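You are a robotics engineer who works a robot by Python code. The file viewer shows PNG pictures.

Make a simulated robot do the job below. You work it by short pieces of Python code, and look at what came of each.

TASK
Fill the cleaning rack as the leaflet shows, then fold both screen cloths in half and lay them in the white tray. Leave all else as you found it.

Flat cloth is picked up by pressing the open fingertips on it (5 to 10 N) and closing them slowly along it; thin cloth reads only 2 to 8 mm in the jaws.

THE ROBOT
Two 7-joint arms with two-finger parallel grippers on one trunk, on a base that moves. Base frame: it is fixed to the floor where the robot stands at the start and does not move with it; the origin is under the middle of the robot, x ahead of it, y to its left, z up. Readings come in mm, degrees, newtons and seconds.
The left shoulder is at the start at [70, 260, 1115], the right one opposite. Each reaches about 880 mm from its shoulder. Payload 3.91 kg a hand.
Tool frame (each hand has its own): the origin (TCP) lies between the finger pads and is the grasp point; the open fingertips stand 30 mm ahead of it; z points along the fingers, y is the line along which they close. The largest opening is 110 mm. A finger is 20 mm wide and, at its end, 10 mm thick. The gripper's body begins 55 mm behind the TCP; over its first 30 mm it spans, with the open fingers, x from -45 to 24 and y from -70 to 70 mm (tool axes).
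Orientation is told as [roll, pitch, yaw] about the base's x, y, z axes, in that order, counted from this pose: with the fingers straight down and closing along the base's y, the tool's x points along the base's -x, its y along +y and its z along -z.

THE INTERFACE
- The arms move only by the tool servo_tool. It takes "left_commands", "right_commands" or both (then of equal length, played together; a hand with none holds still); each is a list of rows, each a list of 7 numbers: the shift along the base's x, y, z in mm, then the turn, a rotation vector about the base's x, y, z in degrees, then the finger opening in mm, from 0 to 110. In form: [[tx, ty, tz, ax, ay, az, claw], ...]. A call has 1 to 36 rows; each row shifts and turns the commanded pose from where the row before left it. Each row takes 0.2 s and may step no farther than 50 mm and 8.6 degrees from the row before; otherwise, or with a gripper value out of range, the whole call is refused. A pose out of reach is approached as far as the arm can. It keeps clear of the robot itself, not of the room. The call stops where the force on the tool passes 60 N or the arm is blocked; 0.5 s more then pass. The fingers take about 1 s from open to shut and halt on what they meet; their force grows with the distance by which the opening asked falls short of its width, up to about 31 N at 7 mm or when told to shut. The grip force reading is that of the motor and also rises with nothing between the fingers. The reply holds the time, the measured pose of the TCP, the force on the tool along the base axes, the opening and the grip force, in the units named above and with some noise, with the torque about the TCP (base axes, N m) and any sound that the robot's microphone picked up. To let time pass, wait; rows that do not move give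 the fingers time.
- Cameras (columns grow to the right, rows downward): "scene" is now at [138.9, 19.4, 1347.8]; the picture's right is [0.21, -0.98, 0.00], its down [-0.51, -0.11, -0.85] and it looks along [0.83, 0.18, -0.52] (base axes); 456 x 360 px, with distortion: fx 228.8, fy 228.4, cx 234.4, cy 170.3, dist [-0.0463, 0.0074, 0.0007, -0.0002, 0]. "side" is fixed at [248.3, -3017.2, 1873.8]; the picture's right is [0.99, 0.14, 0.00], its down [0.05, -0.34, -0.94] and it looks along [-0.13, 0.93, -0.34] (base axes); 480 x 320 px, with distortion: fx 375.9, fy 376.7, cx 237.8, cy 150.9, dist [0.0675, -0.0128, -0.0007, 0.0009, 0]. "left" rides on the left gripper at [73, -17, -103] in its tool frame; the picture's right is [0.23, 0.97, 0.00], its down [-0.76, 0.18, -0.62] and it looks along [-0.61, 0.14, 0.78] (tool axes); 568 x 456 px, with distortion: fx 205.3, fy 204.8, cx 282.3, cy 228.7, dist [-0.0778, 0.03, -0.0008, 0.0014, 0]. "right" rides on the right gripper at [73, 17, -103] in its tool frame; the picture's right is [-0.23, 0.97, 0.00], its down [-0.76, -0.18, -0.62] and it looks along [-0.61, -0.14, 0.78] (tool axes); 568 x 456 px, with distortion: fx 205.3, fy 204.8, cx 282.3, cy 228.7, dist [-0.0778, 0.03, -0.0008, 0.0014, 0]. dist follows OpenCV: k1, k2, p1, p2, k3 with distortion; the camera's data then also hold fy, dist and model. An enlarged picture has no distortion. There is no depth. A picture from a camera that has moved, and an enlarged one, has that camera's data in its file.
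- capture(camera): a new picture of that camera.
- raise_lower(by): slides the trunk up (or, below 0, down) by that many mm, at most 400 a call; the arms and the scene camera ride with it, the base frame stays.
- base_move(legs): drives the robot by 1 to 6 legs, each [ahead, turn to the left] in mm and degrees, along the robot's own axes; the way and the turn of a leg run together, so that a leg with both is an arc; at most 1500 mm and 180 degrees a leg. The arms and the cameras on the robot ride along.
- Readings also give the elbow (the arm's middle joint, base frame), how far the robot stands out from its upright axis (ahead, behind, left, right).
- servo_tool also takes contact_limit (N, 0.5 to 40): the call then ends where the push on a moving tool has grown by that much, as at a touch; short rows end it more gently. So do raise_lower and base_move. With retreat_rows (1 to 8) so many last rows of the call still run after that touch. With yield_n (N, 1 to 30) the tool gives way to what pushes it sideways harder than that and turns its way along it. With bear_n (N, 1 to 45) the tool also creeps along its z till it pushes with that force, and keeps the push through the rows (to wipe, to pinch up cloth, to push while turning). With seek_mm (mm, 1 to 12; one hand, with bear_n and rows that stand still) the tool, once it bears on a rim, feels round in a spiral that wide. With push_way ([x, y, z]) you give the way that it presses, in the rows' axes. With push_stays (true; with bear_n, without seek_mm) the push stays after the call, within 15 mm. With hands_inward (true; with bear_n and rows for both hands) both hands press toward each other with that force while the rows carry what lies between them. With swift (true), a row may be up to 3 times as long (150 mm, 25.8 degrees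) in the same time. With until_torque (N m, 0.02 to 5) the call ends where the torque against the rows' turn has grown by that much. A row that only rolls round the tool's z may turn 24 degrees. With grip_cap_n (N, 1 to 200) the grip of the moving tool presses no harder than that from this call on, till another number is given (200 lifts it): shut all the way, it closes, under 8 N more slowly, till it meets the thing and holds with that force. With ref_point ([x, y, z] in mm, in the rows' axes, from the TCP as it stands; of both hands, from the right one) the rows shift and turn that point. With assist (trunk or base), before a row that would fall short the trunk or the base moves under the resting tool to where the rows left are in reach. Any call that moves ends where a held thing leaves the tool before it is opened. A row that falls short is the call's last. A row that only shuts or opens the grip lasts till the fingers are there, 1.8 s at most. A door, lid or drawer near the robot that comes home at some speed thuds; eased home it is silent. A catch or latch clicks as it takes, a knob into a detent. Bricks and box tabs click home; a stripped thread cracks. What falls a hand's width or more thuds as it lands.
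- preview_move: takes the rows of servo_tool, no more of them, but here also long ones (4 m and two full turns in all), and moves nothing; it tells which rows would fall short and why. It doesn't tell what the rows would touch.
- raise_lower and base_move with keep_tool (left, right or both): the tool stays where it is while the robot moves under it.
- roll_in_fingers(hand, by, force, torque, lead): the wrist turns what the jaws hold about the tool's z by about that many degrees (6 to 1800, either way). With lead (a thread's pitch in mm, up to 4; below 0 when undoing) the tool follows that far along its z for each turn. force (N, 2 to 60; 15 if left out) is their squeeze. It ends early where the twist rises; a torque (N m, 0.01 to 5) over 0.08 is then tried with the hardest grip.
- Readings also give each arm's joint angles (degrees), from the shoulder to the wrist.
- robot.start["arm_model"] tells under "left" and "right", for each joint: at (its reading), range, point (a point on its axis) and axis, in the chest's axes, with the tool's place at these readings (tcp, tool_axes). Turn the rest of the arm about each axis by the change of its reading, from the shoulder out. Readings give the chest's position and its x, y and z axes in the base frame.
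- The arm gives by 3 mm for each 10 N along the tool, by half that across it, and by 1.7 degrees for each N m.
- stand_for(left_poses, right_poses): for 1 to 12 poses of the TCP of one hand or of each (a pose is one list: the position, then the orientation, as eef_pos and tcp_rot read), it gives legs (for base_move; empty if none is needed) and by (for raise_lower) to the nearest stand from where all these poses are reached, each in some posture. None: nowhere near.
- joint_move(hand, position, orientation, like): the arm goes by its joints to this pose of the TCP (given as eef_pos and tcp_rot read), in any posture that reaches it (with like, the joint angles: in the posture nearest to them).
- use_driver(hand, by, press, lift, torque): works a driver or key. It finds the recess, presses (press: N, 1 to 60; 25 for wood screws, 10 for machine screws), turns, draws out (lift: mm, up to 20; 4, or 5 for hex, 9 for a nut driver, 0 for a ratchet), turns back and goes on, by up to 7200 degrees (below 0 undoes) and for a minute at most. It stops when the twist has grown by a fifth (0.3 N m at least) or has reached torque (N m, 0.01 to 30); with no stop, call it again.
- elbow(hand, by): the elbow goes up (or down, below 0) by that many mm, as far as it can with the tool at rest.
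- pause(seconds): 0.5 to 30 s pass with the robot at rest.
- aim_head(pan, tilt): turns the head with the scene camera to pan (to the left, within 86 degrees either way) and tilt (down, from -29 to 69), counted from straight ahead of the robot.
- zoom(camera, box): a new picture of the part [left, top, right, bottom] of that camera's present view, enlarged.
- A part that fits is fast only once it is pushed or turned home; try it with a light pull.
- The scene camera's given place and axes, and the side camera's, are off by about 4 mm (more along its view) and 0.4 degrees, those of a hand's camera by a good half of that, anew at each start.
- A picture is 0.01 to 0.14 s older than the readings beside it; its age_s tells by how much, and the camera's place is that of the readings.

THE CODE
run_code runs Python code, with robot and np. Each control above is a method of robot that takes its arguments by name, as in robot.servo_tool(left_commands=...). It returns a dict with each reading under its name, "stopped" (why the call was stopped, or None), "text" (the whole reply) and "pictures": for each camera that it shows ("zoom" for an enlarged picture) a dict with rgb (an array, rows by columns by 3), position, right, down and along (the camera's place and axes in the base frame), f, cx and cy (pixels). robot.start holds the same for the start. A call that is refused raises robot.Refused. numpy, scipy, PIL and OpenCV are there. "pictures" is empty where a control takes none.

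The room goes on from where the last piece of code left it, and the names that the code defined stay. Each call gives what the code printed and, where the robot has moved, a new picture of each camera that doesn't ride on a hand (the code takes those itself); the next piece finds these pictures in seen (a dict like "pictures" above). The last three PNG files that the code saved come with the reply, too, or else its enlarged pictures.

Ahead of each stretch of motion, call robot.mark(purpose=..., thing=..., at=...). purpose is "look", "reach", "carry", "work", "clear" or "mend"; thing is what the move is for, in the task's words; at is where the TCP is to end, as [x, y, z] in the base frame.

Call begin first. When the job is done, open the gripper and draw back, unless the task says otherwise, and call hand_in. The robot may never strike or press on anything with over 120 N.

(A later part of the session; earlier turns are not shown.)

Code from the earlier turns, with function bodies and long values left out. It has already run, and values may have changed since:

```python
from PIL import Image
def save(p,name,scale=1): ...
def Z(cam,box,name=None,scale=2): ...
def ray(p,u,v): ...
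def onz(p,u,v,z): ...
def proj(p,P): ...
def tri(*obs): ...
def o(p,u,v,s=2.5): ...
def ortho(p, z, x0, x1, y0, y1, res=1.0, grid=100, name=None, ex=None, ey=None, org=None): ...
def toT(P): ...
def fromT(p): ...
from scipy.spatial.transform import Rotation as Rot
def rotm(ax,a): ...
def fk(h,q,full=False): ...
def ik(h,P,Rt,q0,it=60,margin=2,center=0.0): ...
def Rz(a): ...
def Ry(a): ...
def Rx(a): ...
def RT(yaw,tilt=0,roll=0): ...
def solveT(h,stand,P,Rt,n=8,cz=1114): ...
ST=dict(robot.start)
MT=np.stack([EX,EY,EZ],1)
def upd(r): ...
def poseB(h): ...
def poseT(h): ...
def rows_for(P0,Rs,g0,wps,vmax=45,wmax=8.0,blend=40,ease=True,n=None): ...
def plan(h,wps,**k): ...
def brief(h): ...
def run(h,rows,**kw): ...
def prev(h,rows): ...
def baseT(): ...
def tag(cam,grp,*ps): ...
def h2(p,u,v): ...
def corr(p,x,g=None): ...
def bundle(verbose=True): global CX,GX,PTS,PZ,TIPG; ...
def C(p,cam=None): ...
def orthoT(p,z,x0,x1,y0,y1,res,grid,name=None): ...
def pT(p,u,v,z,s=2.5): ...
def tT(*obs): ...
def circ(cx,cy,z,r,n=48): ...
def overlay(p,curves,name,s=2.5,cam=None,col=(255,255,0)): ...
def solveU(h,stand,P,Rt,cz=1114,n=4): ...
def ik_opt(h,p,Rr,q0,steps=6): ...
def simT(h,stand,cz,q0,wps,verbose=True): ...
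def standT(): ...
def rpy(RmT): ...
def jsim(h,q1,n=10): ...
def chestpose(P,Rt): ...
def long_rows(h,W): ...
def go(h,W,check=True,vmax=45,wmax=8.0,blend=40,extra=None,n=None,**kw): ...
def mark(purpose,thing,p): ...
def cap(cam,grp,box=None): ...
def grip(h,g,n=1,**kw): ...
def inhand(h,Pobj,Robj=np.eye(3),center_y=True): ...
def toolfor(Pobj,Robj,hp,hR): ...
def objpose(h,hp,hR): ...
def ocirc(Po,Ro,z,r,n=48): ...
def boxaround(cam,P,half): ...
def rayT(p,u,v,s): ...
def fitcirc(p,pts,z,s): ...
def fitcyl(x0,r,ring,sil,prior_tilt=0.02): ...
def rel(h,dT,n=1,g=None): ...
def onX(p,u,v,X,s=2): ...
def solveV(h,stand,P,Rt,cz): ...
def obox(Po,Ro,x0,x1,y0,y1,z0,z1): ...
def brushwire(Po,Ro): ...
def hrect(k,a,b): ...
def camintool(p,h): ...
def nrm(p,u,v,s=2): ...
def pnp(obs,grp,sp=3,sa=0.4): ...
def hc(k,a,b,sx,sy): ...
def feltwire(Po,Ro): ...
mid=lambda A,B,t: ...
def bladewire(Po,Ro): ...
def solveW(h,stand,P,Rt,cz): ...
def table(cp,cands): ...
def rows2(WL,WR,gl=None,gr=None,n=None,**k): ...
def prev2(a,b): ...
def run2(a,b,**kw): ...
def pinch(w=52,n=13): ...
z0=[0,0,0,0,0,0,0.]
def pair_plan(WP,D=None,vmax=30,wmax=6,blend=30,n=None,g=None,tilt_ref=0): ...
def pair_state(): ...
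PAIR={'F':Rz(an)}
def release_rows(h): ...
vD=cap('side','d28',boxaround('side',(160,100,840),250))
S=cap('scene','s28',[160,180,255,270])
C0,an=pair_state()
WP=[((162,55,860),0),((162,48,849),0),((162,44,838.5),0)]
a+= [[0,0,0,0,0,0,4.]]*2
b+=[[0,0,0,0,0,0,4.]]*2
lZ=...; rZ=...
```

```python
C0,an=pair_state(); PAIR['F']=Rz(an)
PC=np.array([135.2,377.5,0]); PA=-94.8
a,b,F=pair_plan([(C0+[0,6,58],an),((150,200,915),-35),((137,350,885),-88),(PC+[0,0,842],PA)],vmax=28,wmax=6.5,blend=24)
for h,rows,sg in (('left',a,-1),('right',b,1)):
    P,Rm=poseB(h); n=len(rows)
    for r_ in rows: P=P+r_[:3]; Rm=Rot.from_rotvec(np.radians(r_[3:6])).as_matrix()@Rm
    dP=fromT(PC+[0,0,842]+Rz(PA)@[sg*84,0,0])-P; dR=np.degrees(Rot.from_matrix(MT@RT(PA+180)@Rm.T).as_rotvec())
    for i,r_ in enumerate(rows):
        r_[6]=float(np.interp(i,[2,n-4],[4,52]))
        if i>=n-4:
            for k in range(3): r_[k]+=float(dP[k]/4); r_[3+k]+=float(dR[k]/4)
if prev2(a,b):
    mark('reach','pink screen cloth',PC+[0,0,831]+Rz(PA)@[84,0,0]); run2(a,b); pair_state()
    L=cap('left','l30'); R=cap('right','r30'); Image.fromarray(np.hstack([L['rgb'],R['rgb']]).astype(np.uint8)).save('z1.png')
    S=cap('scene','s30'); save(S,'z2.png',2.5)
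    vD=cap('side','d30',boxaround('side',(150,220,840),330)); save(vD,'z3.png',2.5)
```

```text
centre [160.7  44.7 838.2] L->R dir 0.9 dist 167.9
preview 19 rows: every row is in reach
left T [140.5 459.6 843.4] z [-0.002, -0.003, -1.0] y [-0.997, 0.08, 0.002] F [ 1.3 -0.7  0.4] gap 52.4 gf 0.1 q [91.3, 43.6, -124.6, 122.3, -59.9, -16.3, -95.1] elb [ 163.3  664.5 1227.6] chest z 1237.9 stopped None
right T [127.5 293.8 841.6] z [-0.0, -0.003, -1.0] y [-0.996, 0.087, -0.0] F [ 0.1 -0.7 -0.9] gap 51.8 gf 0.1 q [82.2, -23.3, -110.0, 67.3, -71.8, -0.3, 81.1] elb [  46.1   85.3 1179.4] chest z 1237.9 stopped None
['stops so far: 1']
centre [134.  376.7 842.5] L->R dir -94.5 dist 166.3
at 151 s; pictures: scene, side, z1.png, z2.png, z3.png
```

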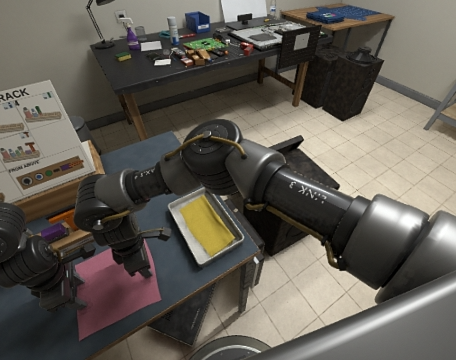

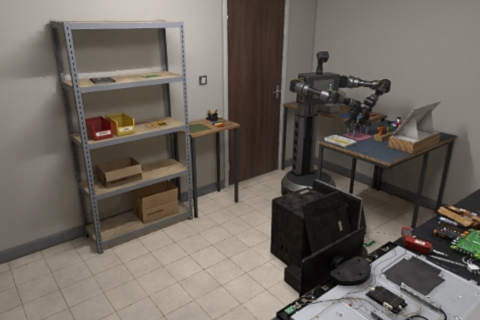

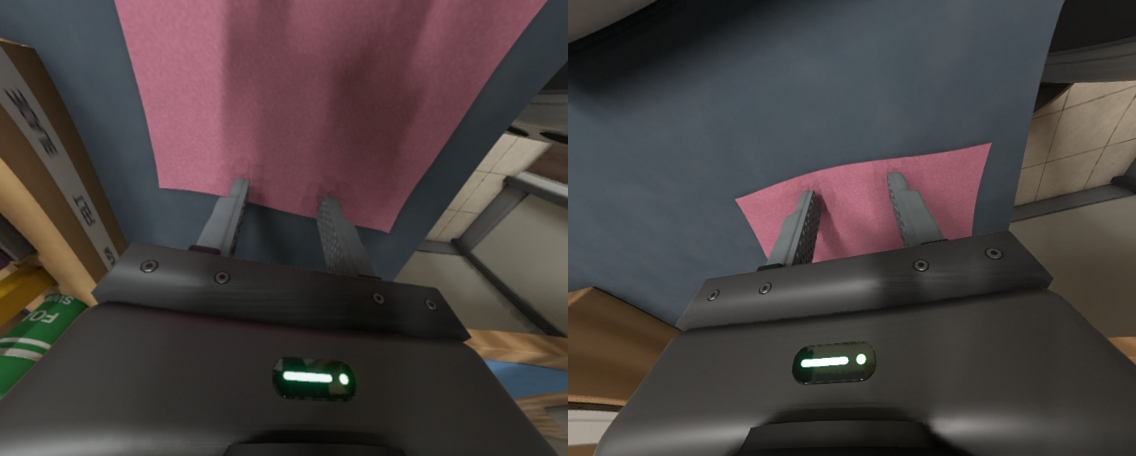

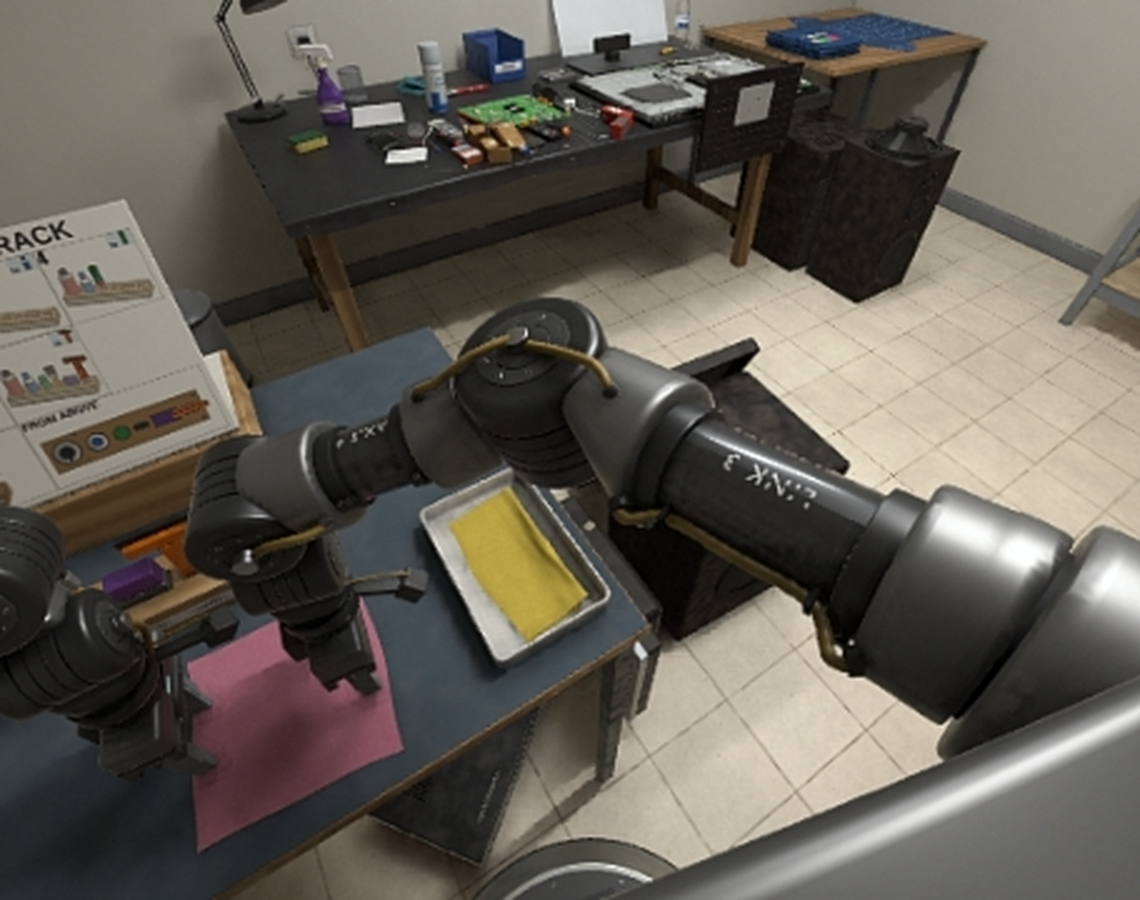

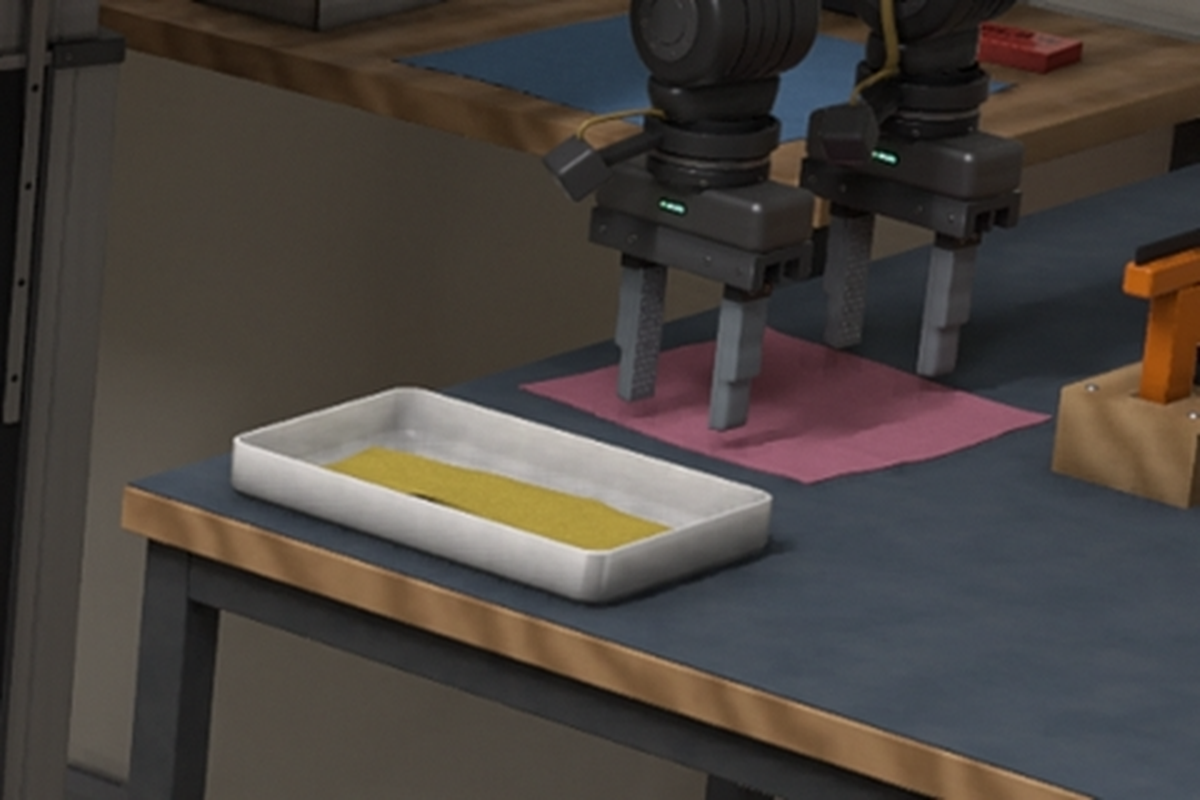

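```python
yA=cap('scene','s30',[160,180,255,270]); save(yA,'z2.png',2.5)
mark('work','pink screen cloth (pinch up its middle line)',(128,294,831))
run2(rel('left',(1.2,1.0,-10),2),rel('right',(0.5,0,-8.5),2))
gs=[52]*3+list(np.linspace(52,12,11)[1:])+[0]*4
rows=[[0,0,0,0,0,0,float(g)] for g in gs]
run2(rows,[list(r) for r in rows],bear_n=7)
if min(ST['left_finger_force'],ST['right_finger_force'])<20: run2([z0]*3,[z0]*3)
L=cap('left','l31',[160,100,410,300]); R=cap('right','r31',[160,100,410,300]); Image.fromarray(np.hstack([L['rgb'],R['rgb']]).astype(np.uint8)).save('z1.png')
```

```text
left T [142.9 461.4 832.5] z [-0.002, -0.003, -1.0] y [-0.997, 0.08, 0.002] F [0.5 0.2 0.2] gap 52.4 gf 0.0 q [89.9, 43.6, -124.8, 120.8, -59.0, -16.9, -96.5] elb [ 166.1  660.4 1220.3] chest z 1237.9 stopped None
right T [129.5 293.3 833. ] z [-0.0, -0.003, -1.0] y [-0.996, 0.087, -0.0] F [ 0.6 -1.1 -0.4] gap 51.8 gf 0.1 q [81.3, -23.4, -110.8, 66.3, -71.1, -0.6, 80.4] elb [  44.3   89.9 1177.1] chest z 1237.9 stopped None
['stops so far: 1']
left T [142.9 460.7 831.9] z [-0.003, 0.0, -1.0] y [-0.996, 0.089, 0.003] F [-1.3 -0.8  6.5] gap 2.3 gf 30.6 q [89.4, 43.3, -124.4, 120.4, -59.2, -16.9, -96.9] elb [ 164.9  660.  1218.3] chest z 1238.8 stopped None
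right T [128.4 292.3 832.3] z [0.001, -0.005, -1.0] y [-0.996, 0.087, -0.002] F [-0.1  0.6  8. ] gap 6.5 gf 19.4 q [80.9, -23.9, -110.9, 65.2, -71.2, -0.5, 80.0] elb [  44.4   90.7 1176.2] chest z 1238.8 stopped None
['stops so far: 1']
left T [142.9 460.7 831.9] z [-0.003, 0.0, -1.0] y [-0.996, 0.089, 0.003] F [-1.4 -1.4  6.8] gap 2.3 gf 31.2 q [89.4, 43.3, -124.4, 120.4, -59.2, -16.9, -96.9] elb [ 164.9  660.  1218.3] chest z 1238.8 stopped None
right T [128.4 292.3 832.3] z [0.001, -0.005, -1.0] y [-0.996, 0.087, -0.002] F [1.8 0.3 7.3] gap 6.5 gf 19.0 q [80.9, -23.9, -110.9, 65.2, -71.2, -0.5, 80.0] elb [  44.4   90.7 1176.2] chest z 1238.8 stopped None
['stops so far: 1']
at 159 s; pictures: scene, side, z2.png, z1.png
```

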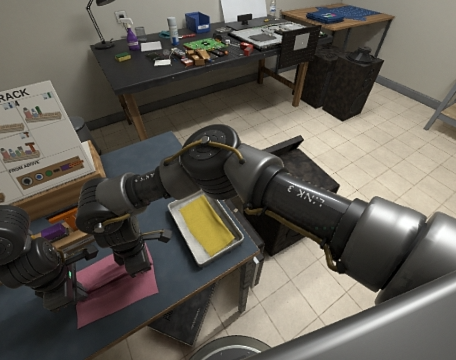

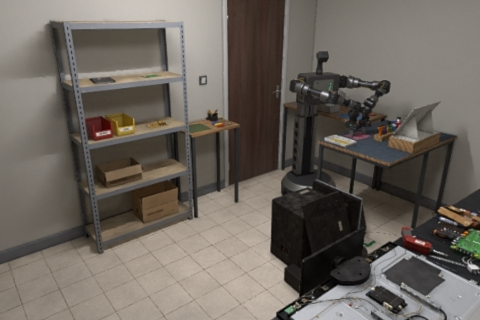

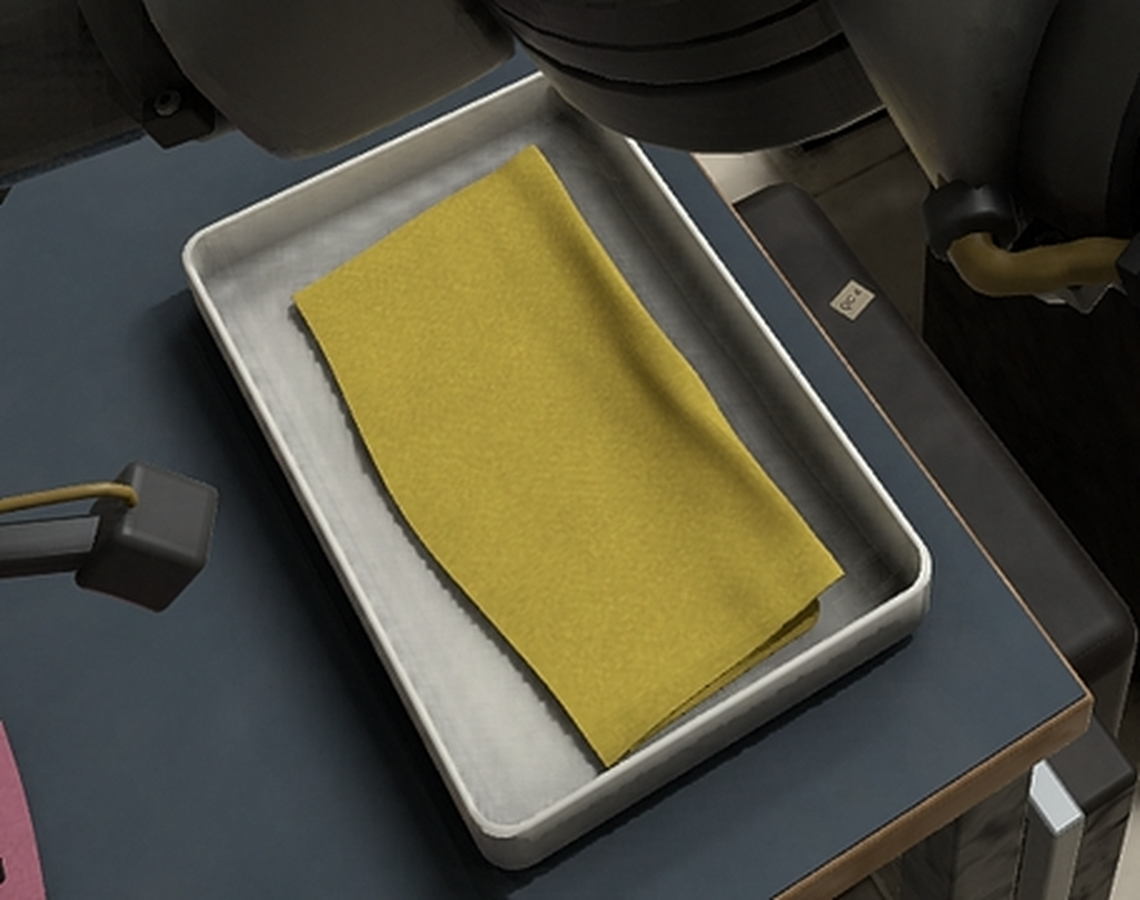

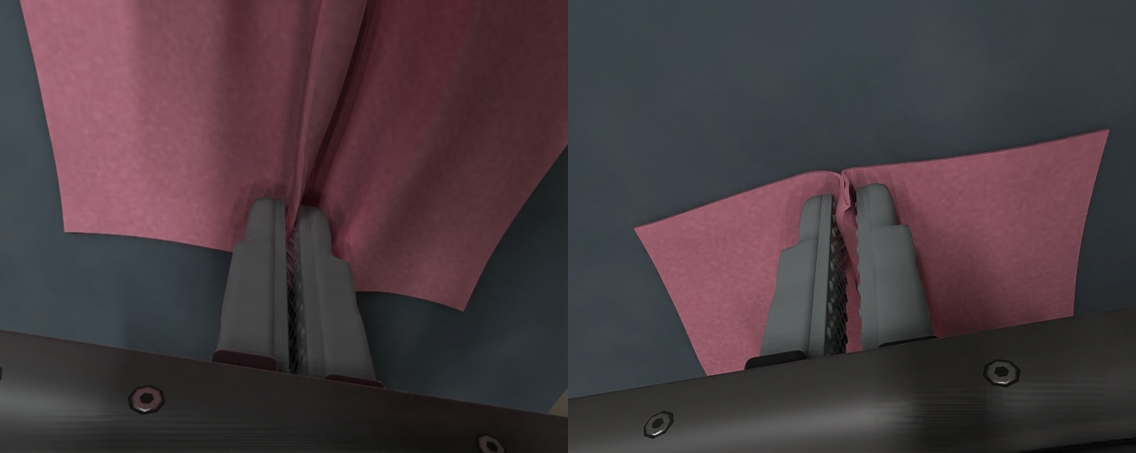

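```python
R=cap('right','r31',[250,150,320,206]); save(R,'z1.png',2)
S=cap('scene','s31',[65,235,175,325]); save(S,'z2.png',2.5)
```

```text
at 159 s; pictures: z1.png, z2.png
```

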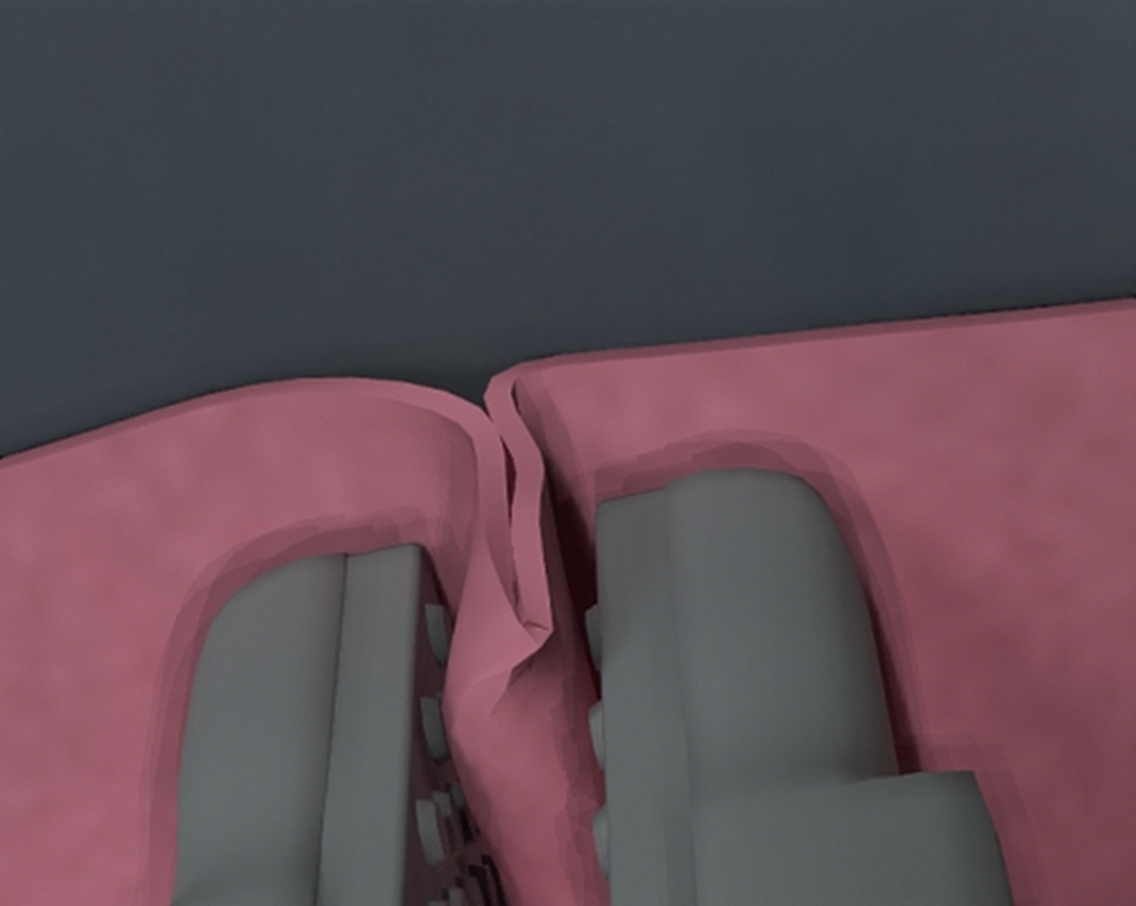

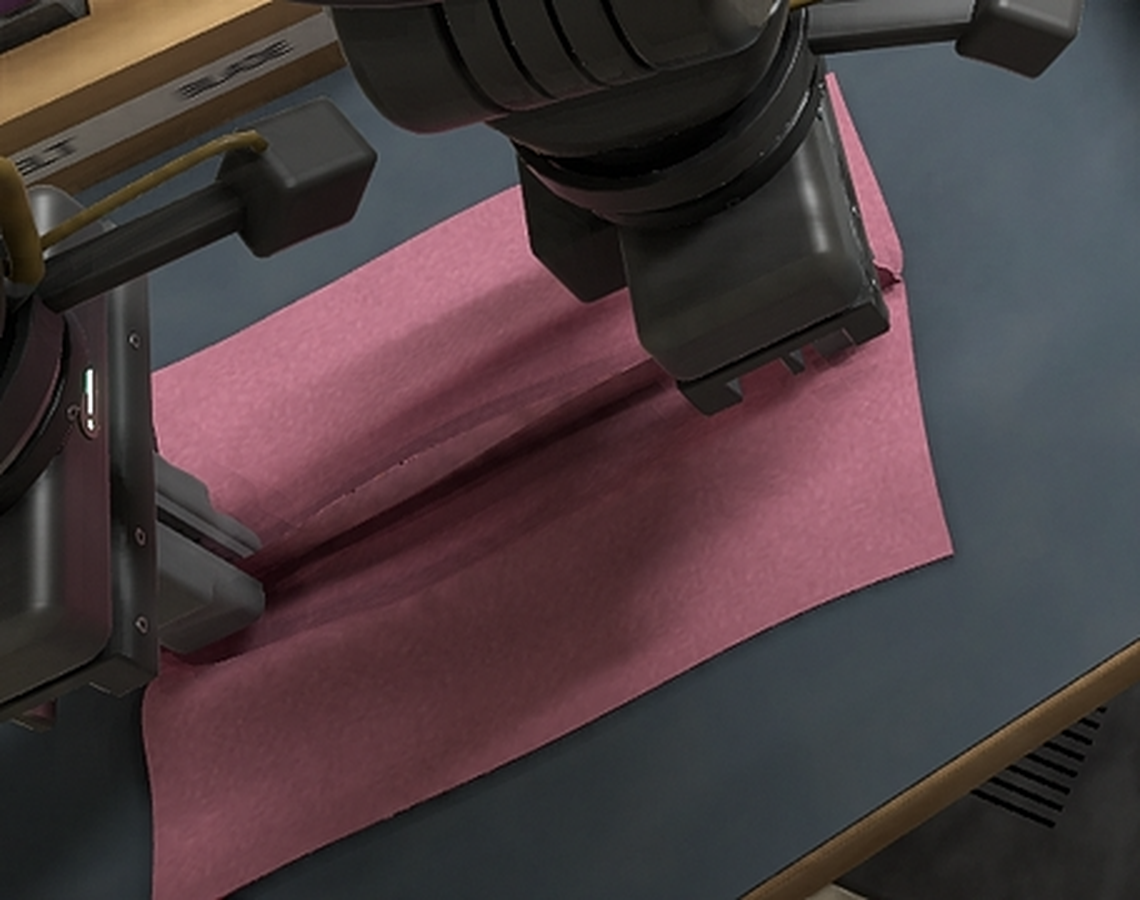

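```python
C0,an=pair_state(); PAIR['F']=Rz(an)
a,b,F=pair_plan([(C0+[0,-10,120],an)],vmax=16)
a=rel('left',(0,0,5),2)+a; b=rel('right',(0,0,5),2)+b
if prev2(a,b):
    mark('work','pink screen cloth (fold in half)',poseT('right')[0]+[0,-10,125]); run2(a,b); PAIR['F']=F
    L=cap('left','l32'); R=cap('right','r32'); Image.fromarray(np.hstack([L['rgb'],R['rgb']]).astype(np.uint8)).save('z1.png')
    vD=cap('side','d32',boxaround('side',(135,370,880),260)); save(vD,'z3.png',2.5)
```

```text
centre [135.7 376.5 832.1] L->R dir -94.9 dist 169.0
preview 11 rows: every row is in reach
left T [143.9 449.5 952.9] z [-0.005, 0.0, -1.0] y [-0.996, 0.085, 0.005] F [-0.2 -1.3  0.8] gap 2.3 gf 31.1 q [106.0, 44.7, -118.8, 131.7, -69.5, -2.5, -85.7] elb [ 156.6  671.5 1303.4] chest z 1238.5 stopped None
right T [128.7 283.  953.3] z [-0.0, -0.005, -1.0] y [-0.996, 0.087, 0.0] F [-0.2  0.1  0.1] gap 6.3 gf 18.9 q [99.4, -20.6, -107.0, 80.0, -71.6, 12.1, 90.6] elb [  51.4   66.  1285.8] chest z 1238.5 stopped None
['stops so far: 1']
at 162 s; pictures: scene, side, z1.png, z3.png
```

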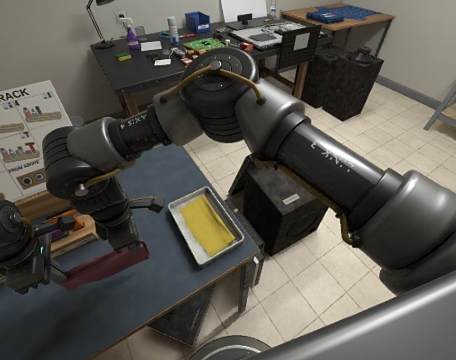

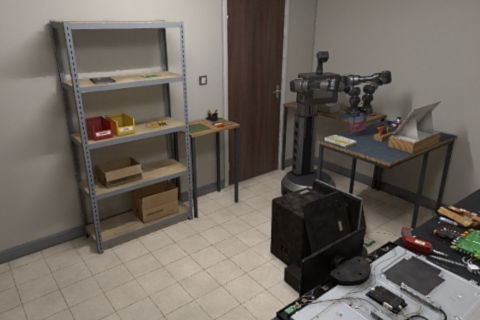

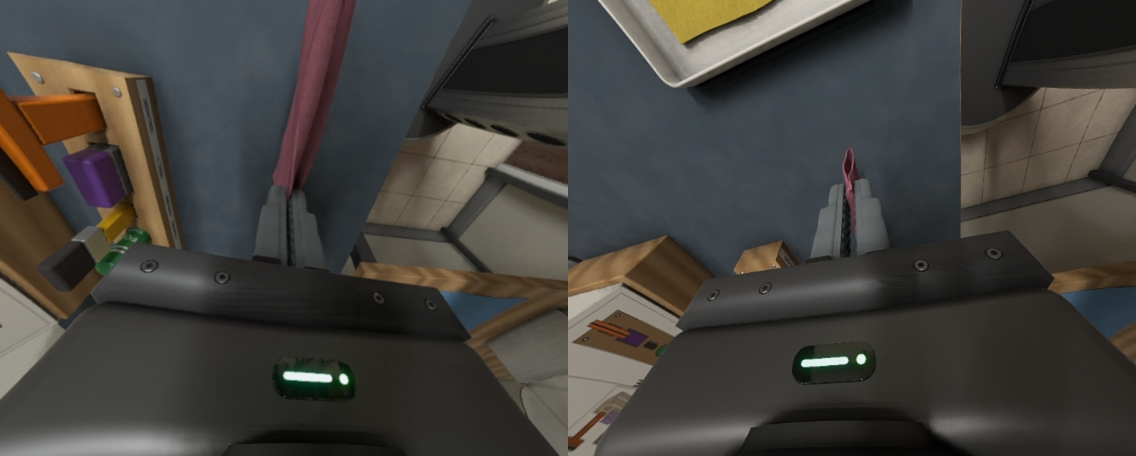

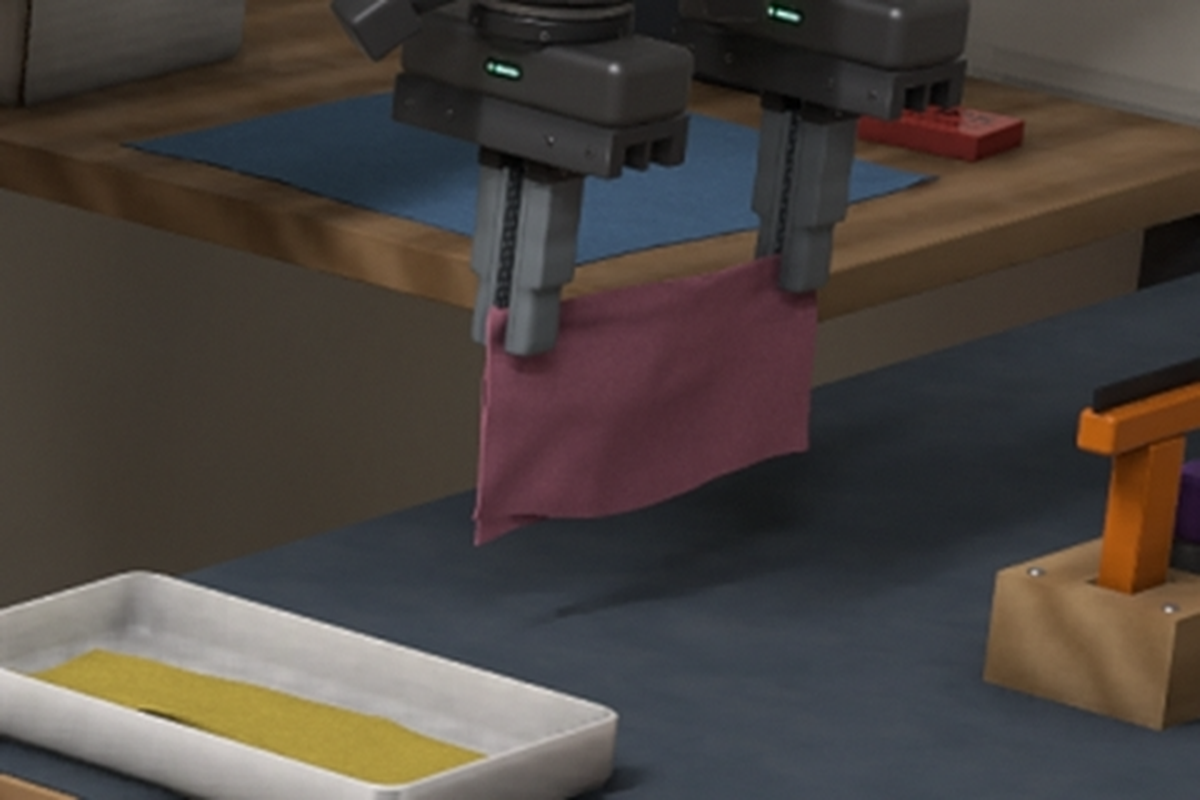

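```python
C0,an=pair_state(); PAIR['F']=Rz(an)
WP=[((148,270,952),-50),((158,200,936),-14),((159.5,160,928),-3),((159.5,124,908),0),((159.5,95,879),0),((159.5,71,847),0)]
a1_,b1_,F1=pair_plan(WP,vmax=15,wmax=6,blend=24)
if prev2(a1_,b1_):
    mark('carry','pink screen cloth',(243,71,847))
    run2(a1_,b1_); pair_state()
    L=cap('left','l33'); R=cap('right','r33'); Image.fromarray(np.hstack([L['rgb'],R['rgb']]).astype(np.uint8)).save('z1.png')
    S=cap('scene','s33',[150,165,280,280]); save(S,'z2.png',2.5)
    vD=cap('side','d33',boxaround('side',(160,100,840),250)); save(vD,'z3.png',2.5)
```

```text
centre [136.3 366.3 953.1] L->R dir -95.2 dist 167.2
preview 26 rows: every row is in reach
left T [ 75.   71.4 846.6] z [-0.002, -0.005, -1.0] y [0.007, -1.0, 0.005] F [ 0.3 -0.6 -0.2] gap 2.3 gf 31.0 q [89.5, -16.7, -116.0, 81.0, -64.0, 3.4, 24.5] elb [ 124.   280.  1212.8] chest z 1230.2 stopped None
right T [243.7  71.2 848.3] z [-0.002, -0.0, -1.0] y [0.002, -1.0, 0.0] F [0.2 0.2 0.1] gap 2.8 gf 31.0 q [91.2, -5.2, -126.3, 60.9, -57.9, 17.9, -35.0] elb [  56.7  -38.6 1218.7] chest z 1230.2 stopped None
['stops so far: 1']
centre [159.4  71.3 847.5] L->R dir -0.1 dist 168.7
at 168 s; pictures: scene, side, z1.png, z2.png, z3.png
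```

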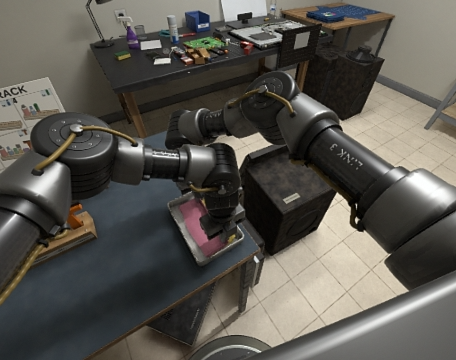

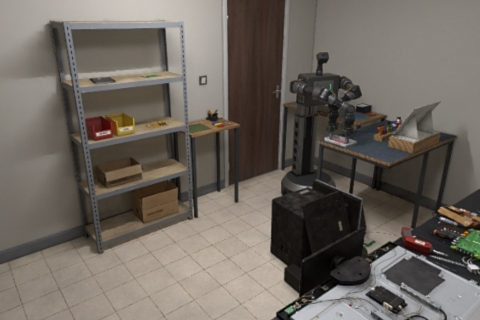

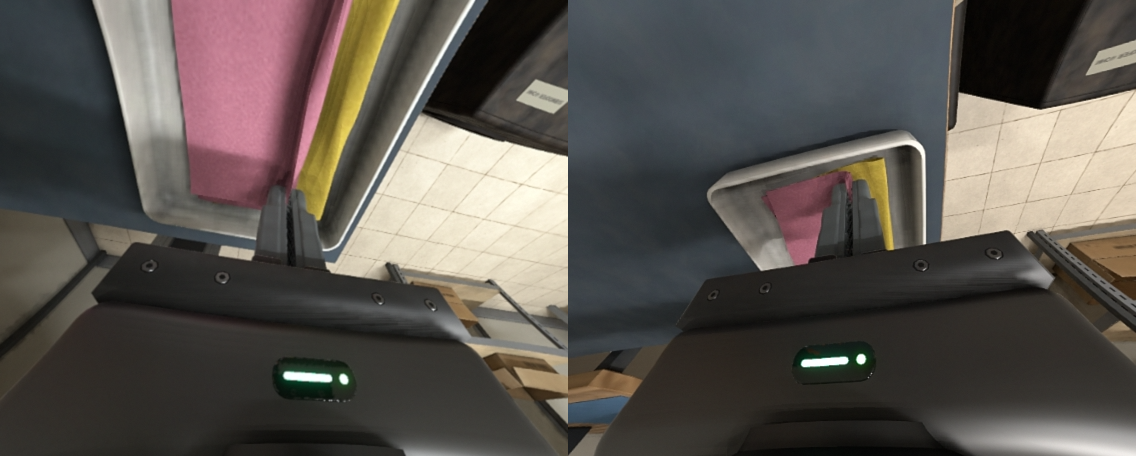

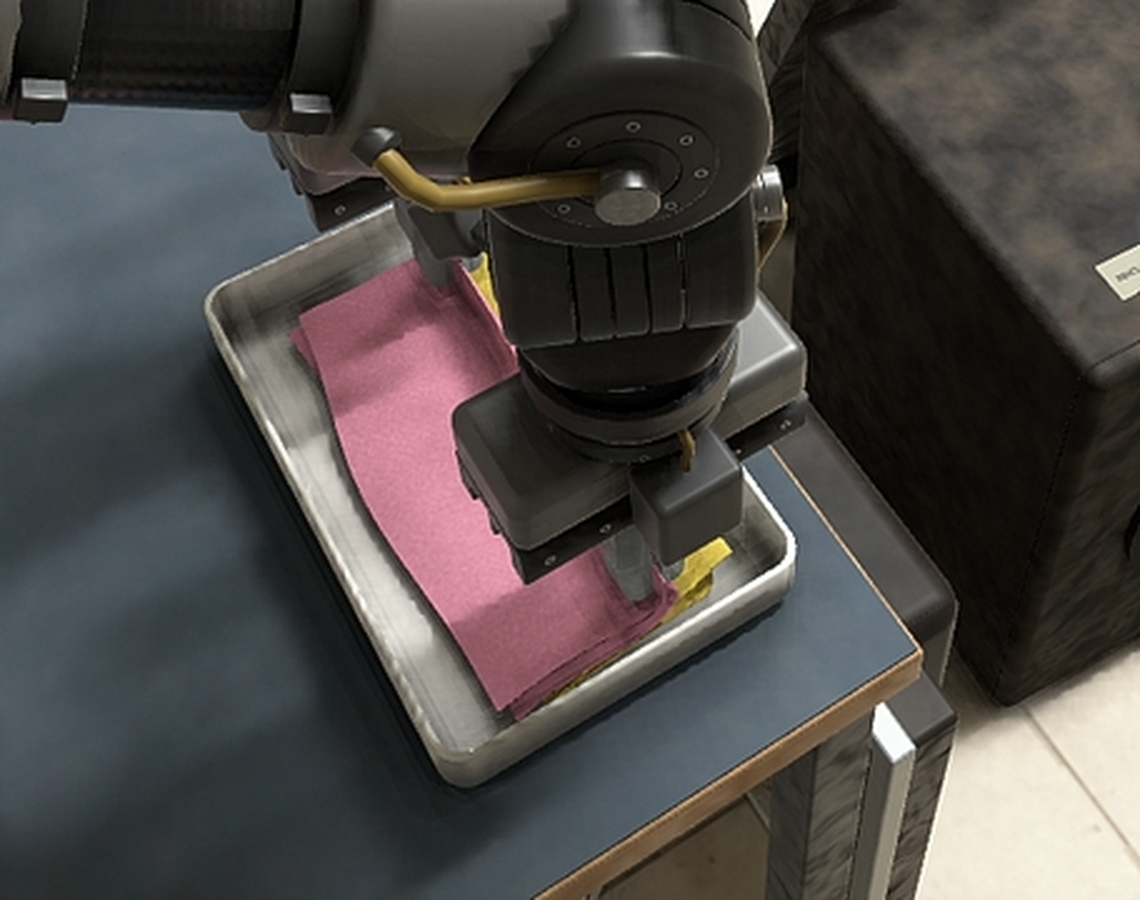

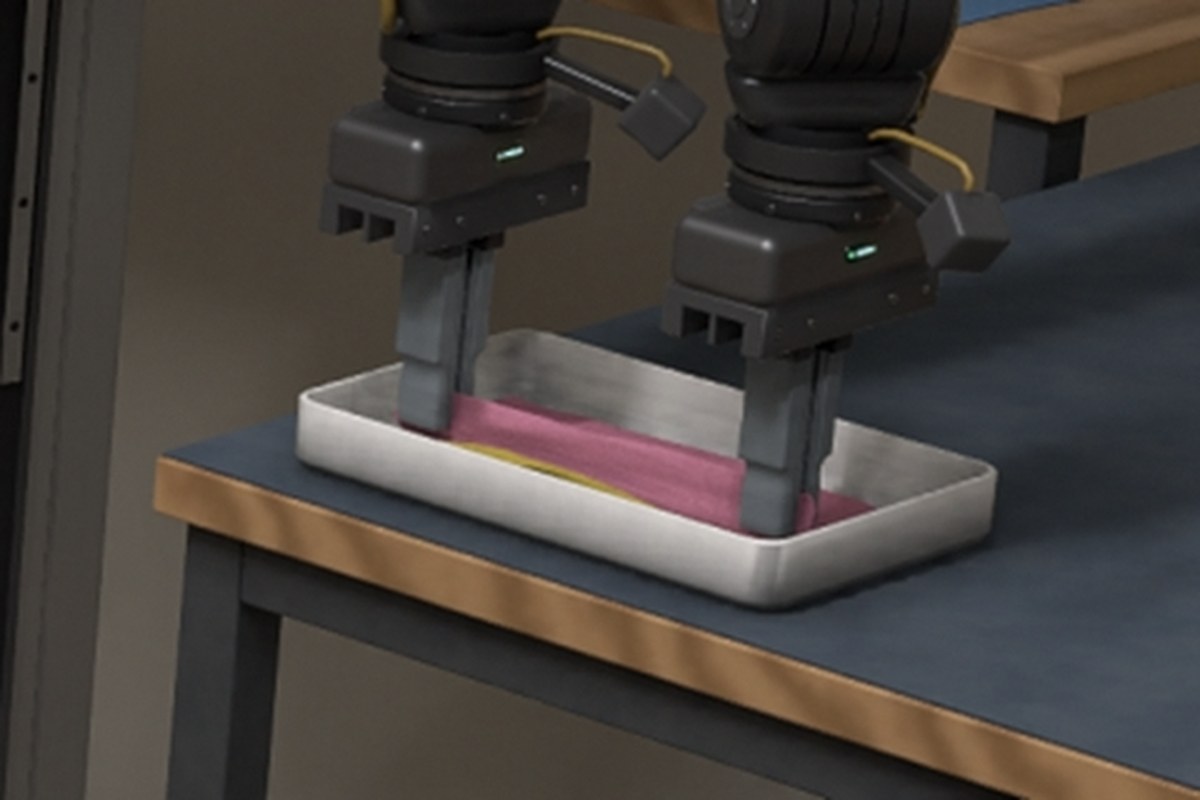

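```python
def smooth_rows(h,dz):
    return rel(h,(0,-1,1),1,10)+rel(h,(0,-2,2),1,18)+rel(h,(0,-2,3),1,20)+rel(h,(0,-1,4),1,20)+rel(h,(0,-4,1),1,20)+rel(h,(0,-5,-1),1,20)+rel(h,(0,-4,-4),1,20)+rel(h,(0,-2,-5+dz),1,20)+rel(h,(0,0,-4),1,20)+rel(h,(0,0,0),1,20)
a,b=smooth_rows('left',0),smooth_rows('right',-1.5)
if prev2(a,b):
    mark('work','pink screen cloth (let go and press the crease flat)',(243,50,844)); run2(a,b,contact_limit=6)
    lZ=cap('left','l34',[150,0,400,200]); rZ=cap('right','r34',[170,110,350,255]); Image.fromarray(np.hstack([lZ['rgb'],rZ['rgb']]).astype(np.uint8)).save('z1.png')
    vD=cap('side','d34',boxaround('side',(160,100,840),250)); save(vD,'z3.png',2.5)
```

```text
preview 10 rows: every row is in reach
left T [ 76.1  51.7 844.8] z [-0.003, -0.005, -1.0] y [0.005, -1.0, 0.005] F [0.6 0.2 0.4] gap 20.6 gf 0.2 q [88.9, -19.9, -116.4, 75.2, -64.1, 5.4, 22.4] elb [ 109.3  266.1 1209.6] chest z 1230.2 stopped None
right T [242.2  48.8 843. ] z [-0.002, -0.0, -1.0] y [0.0, -1.0, 0.0] F [-0.1 -1.1 -0.8] gap 20.6 gf 0.0 q [91.0, -2.9, -126.7, 61.4, -57.3, 17.7, -36.6] elb [  57.   -54.7 1216.6] chest z 1230.2 stopped None
['stops so far: 1']
at 171 s; pictures: scene, side, z1.png, z3.png
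```

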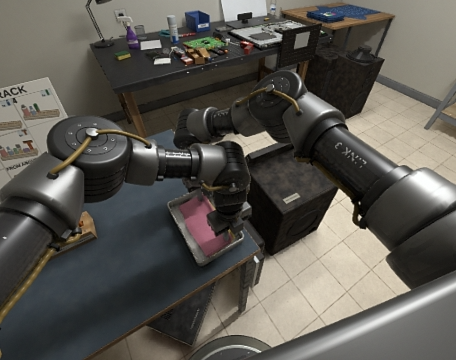

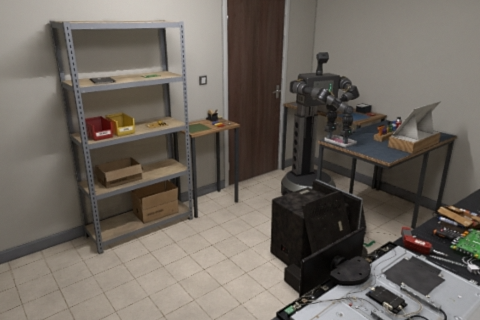

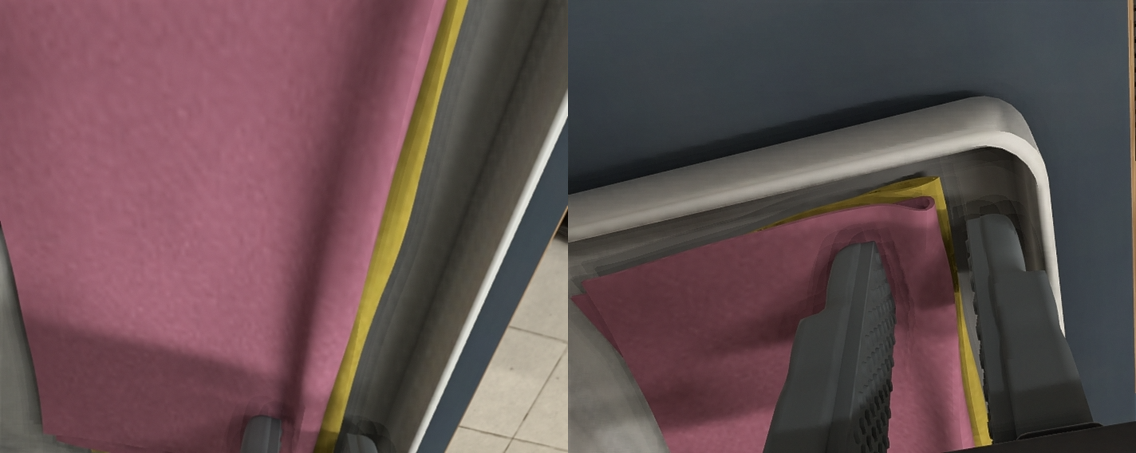

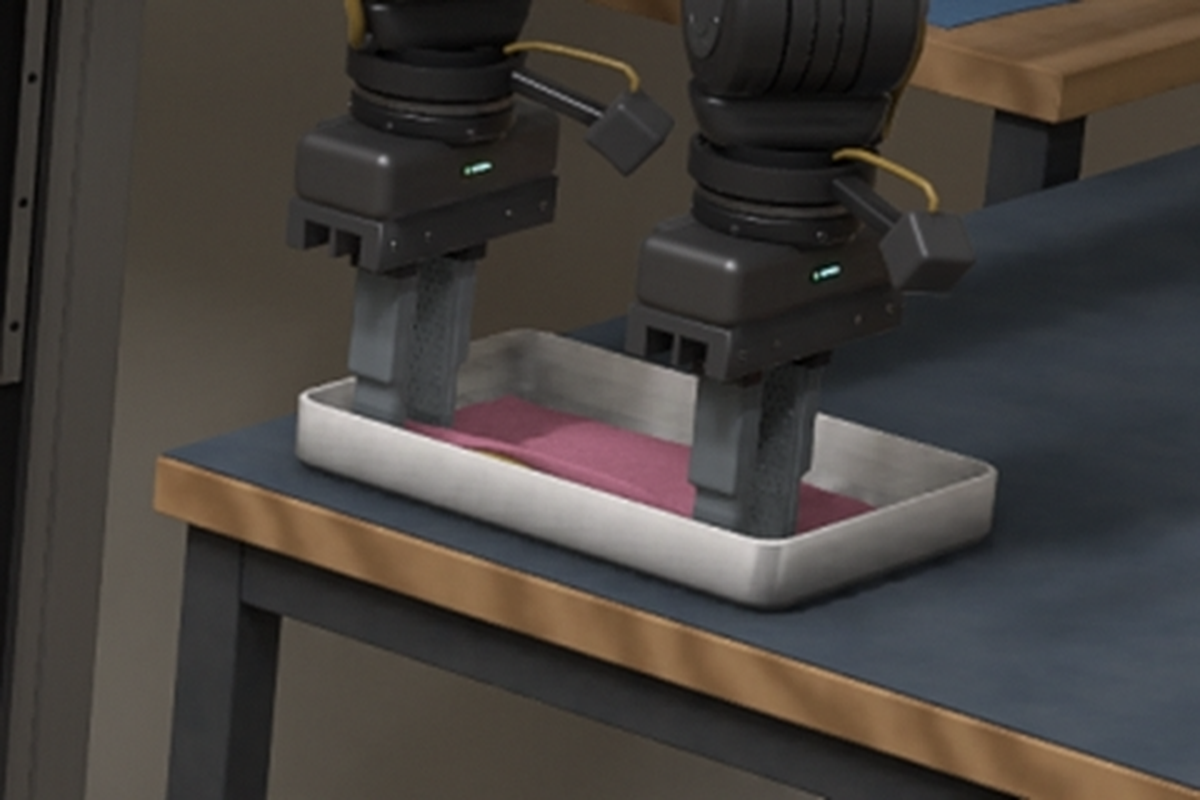

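```python
PL_,RL2=poseT('left'); PR2,RR2=poseT('right')
WL=[(PL_+[0,3,55],None,24),((30,260,1010),RT(150),110)]
WR=[(PR2+[0,3,55],None,24),((180,-110,1010),RT(165),110)]
a,b=rows2(WL,WR,vmax=32,blend=30)
if prev2(a,b):
    mark('clear','pink screen cloth',(180,-110,1010)); run2(a,b)
    S=cap('scene','s35',[160,180,255,270]); save(S,'z1.png',2.5)
    vD=cap('side','d35',boxaround('side',(250,330,860),480)); save(vD,'z2.png',2.5)
    S2=cap('scene','s35',[0,185,120,300]); save(S2,'z3.png',2.5)
```

```text
preview 10 rows: every row is in reach
left T [  28.6  260.6 1009.5] z [0.004, -0.0, -1.0] y [-0.498, -0.867, -0.002] F [-0.4 -0.5 -0.6] gap 109.7 gf 0.1 q [109.2, 7.8, -102.3, 136.0, -69.9, 6.3, 22.8] elb [ 169.9  430.1 1351.8] chest z 1235.4 stopped None
right T [ 180.1 -110.  1011.6] z [0.008, -0.006, -1.0] y [-0.254, -0.967, 0.003] F [0.6 0.8 0.5] gap 110.0 gf 0.0 q [110.7, 23.9, -121.4, 88.2, -67.7, 19.0, -28.0] elb [ -31.2 -209.2 1345.4] chest z 1235.4 stopped None
['stops so far: 1']
at 173 s; pictures: scene, side, z1.png, z2.png, z3.png
```

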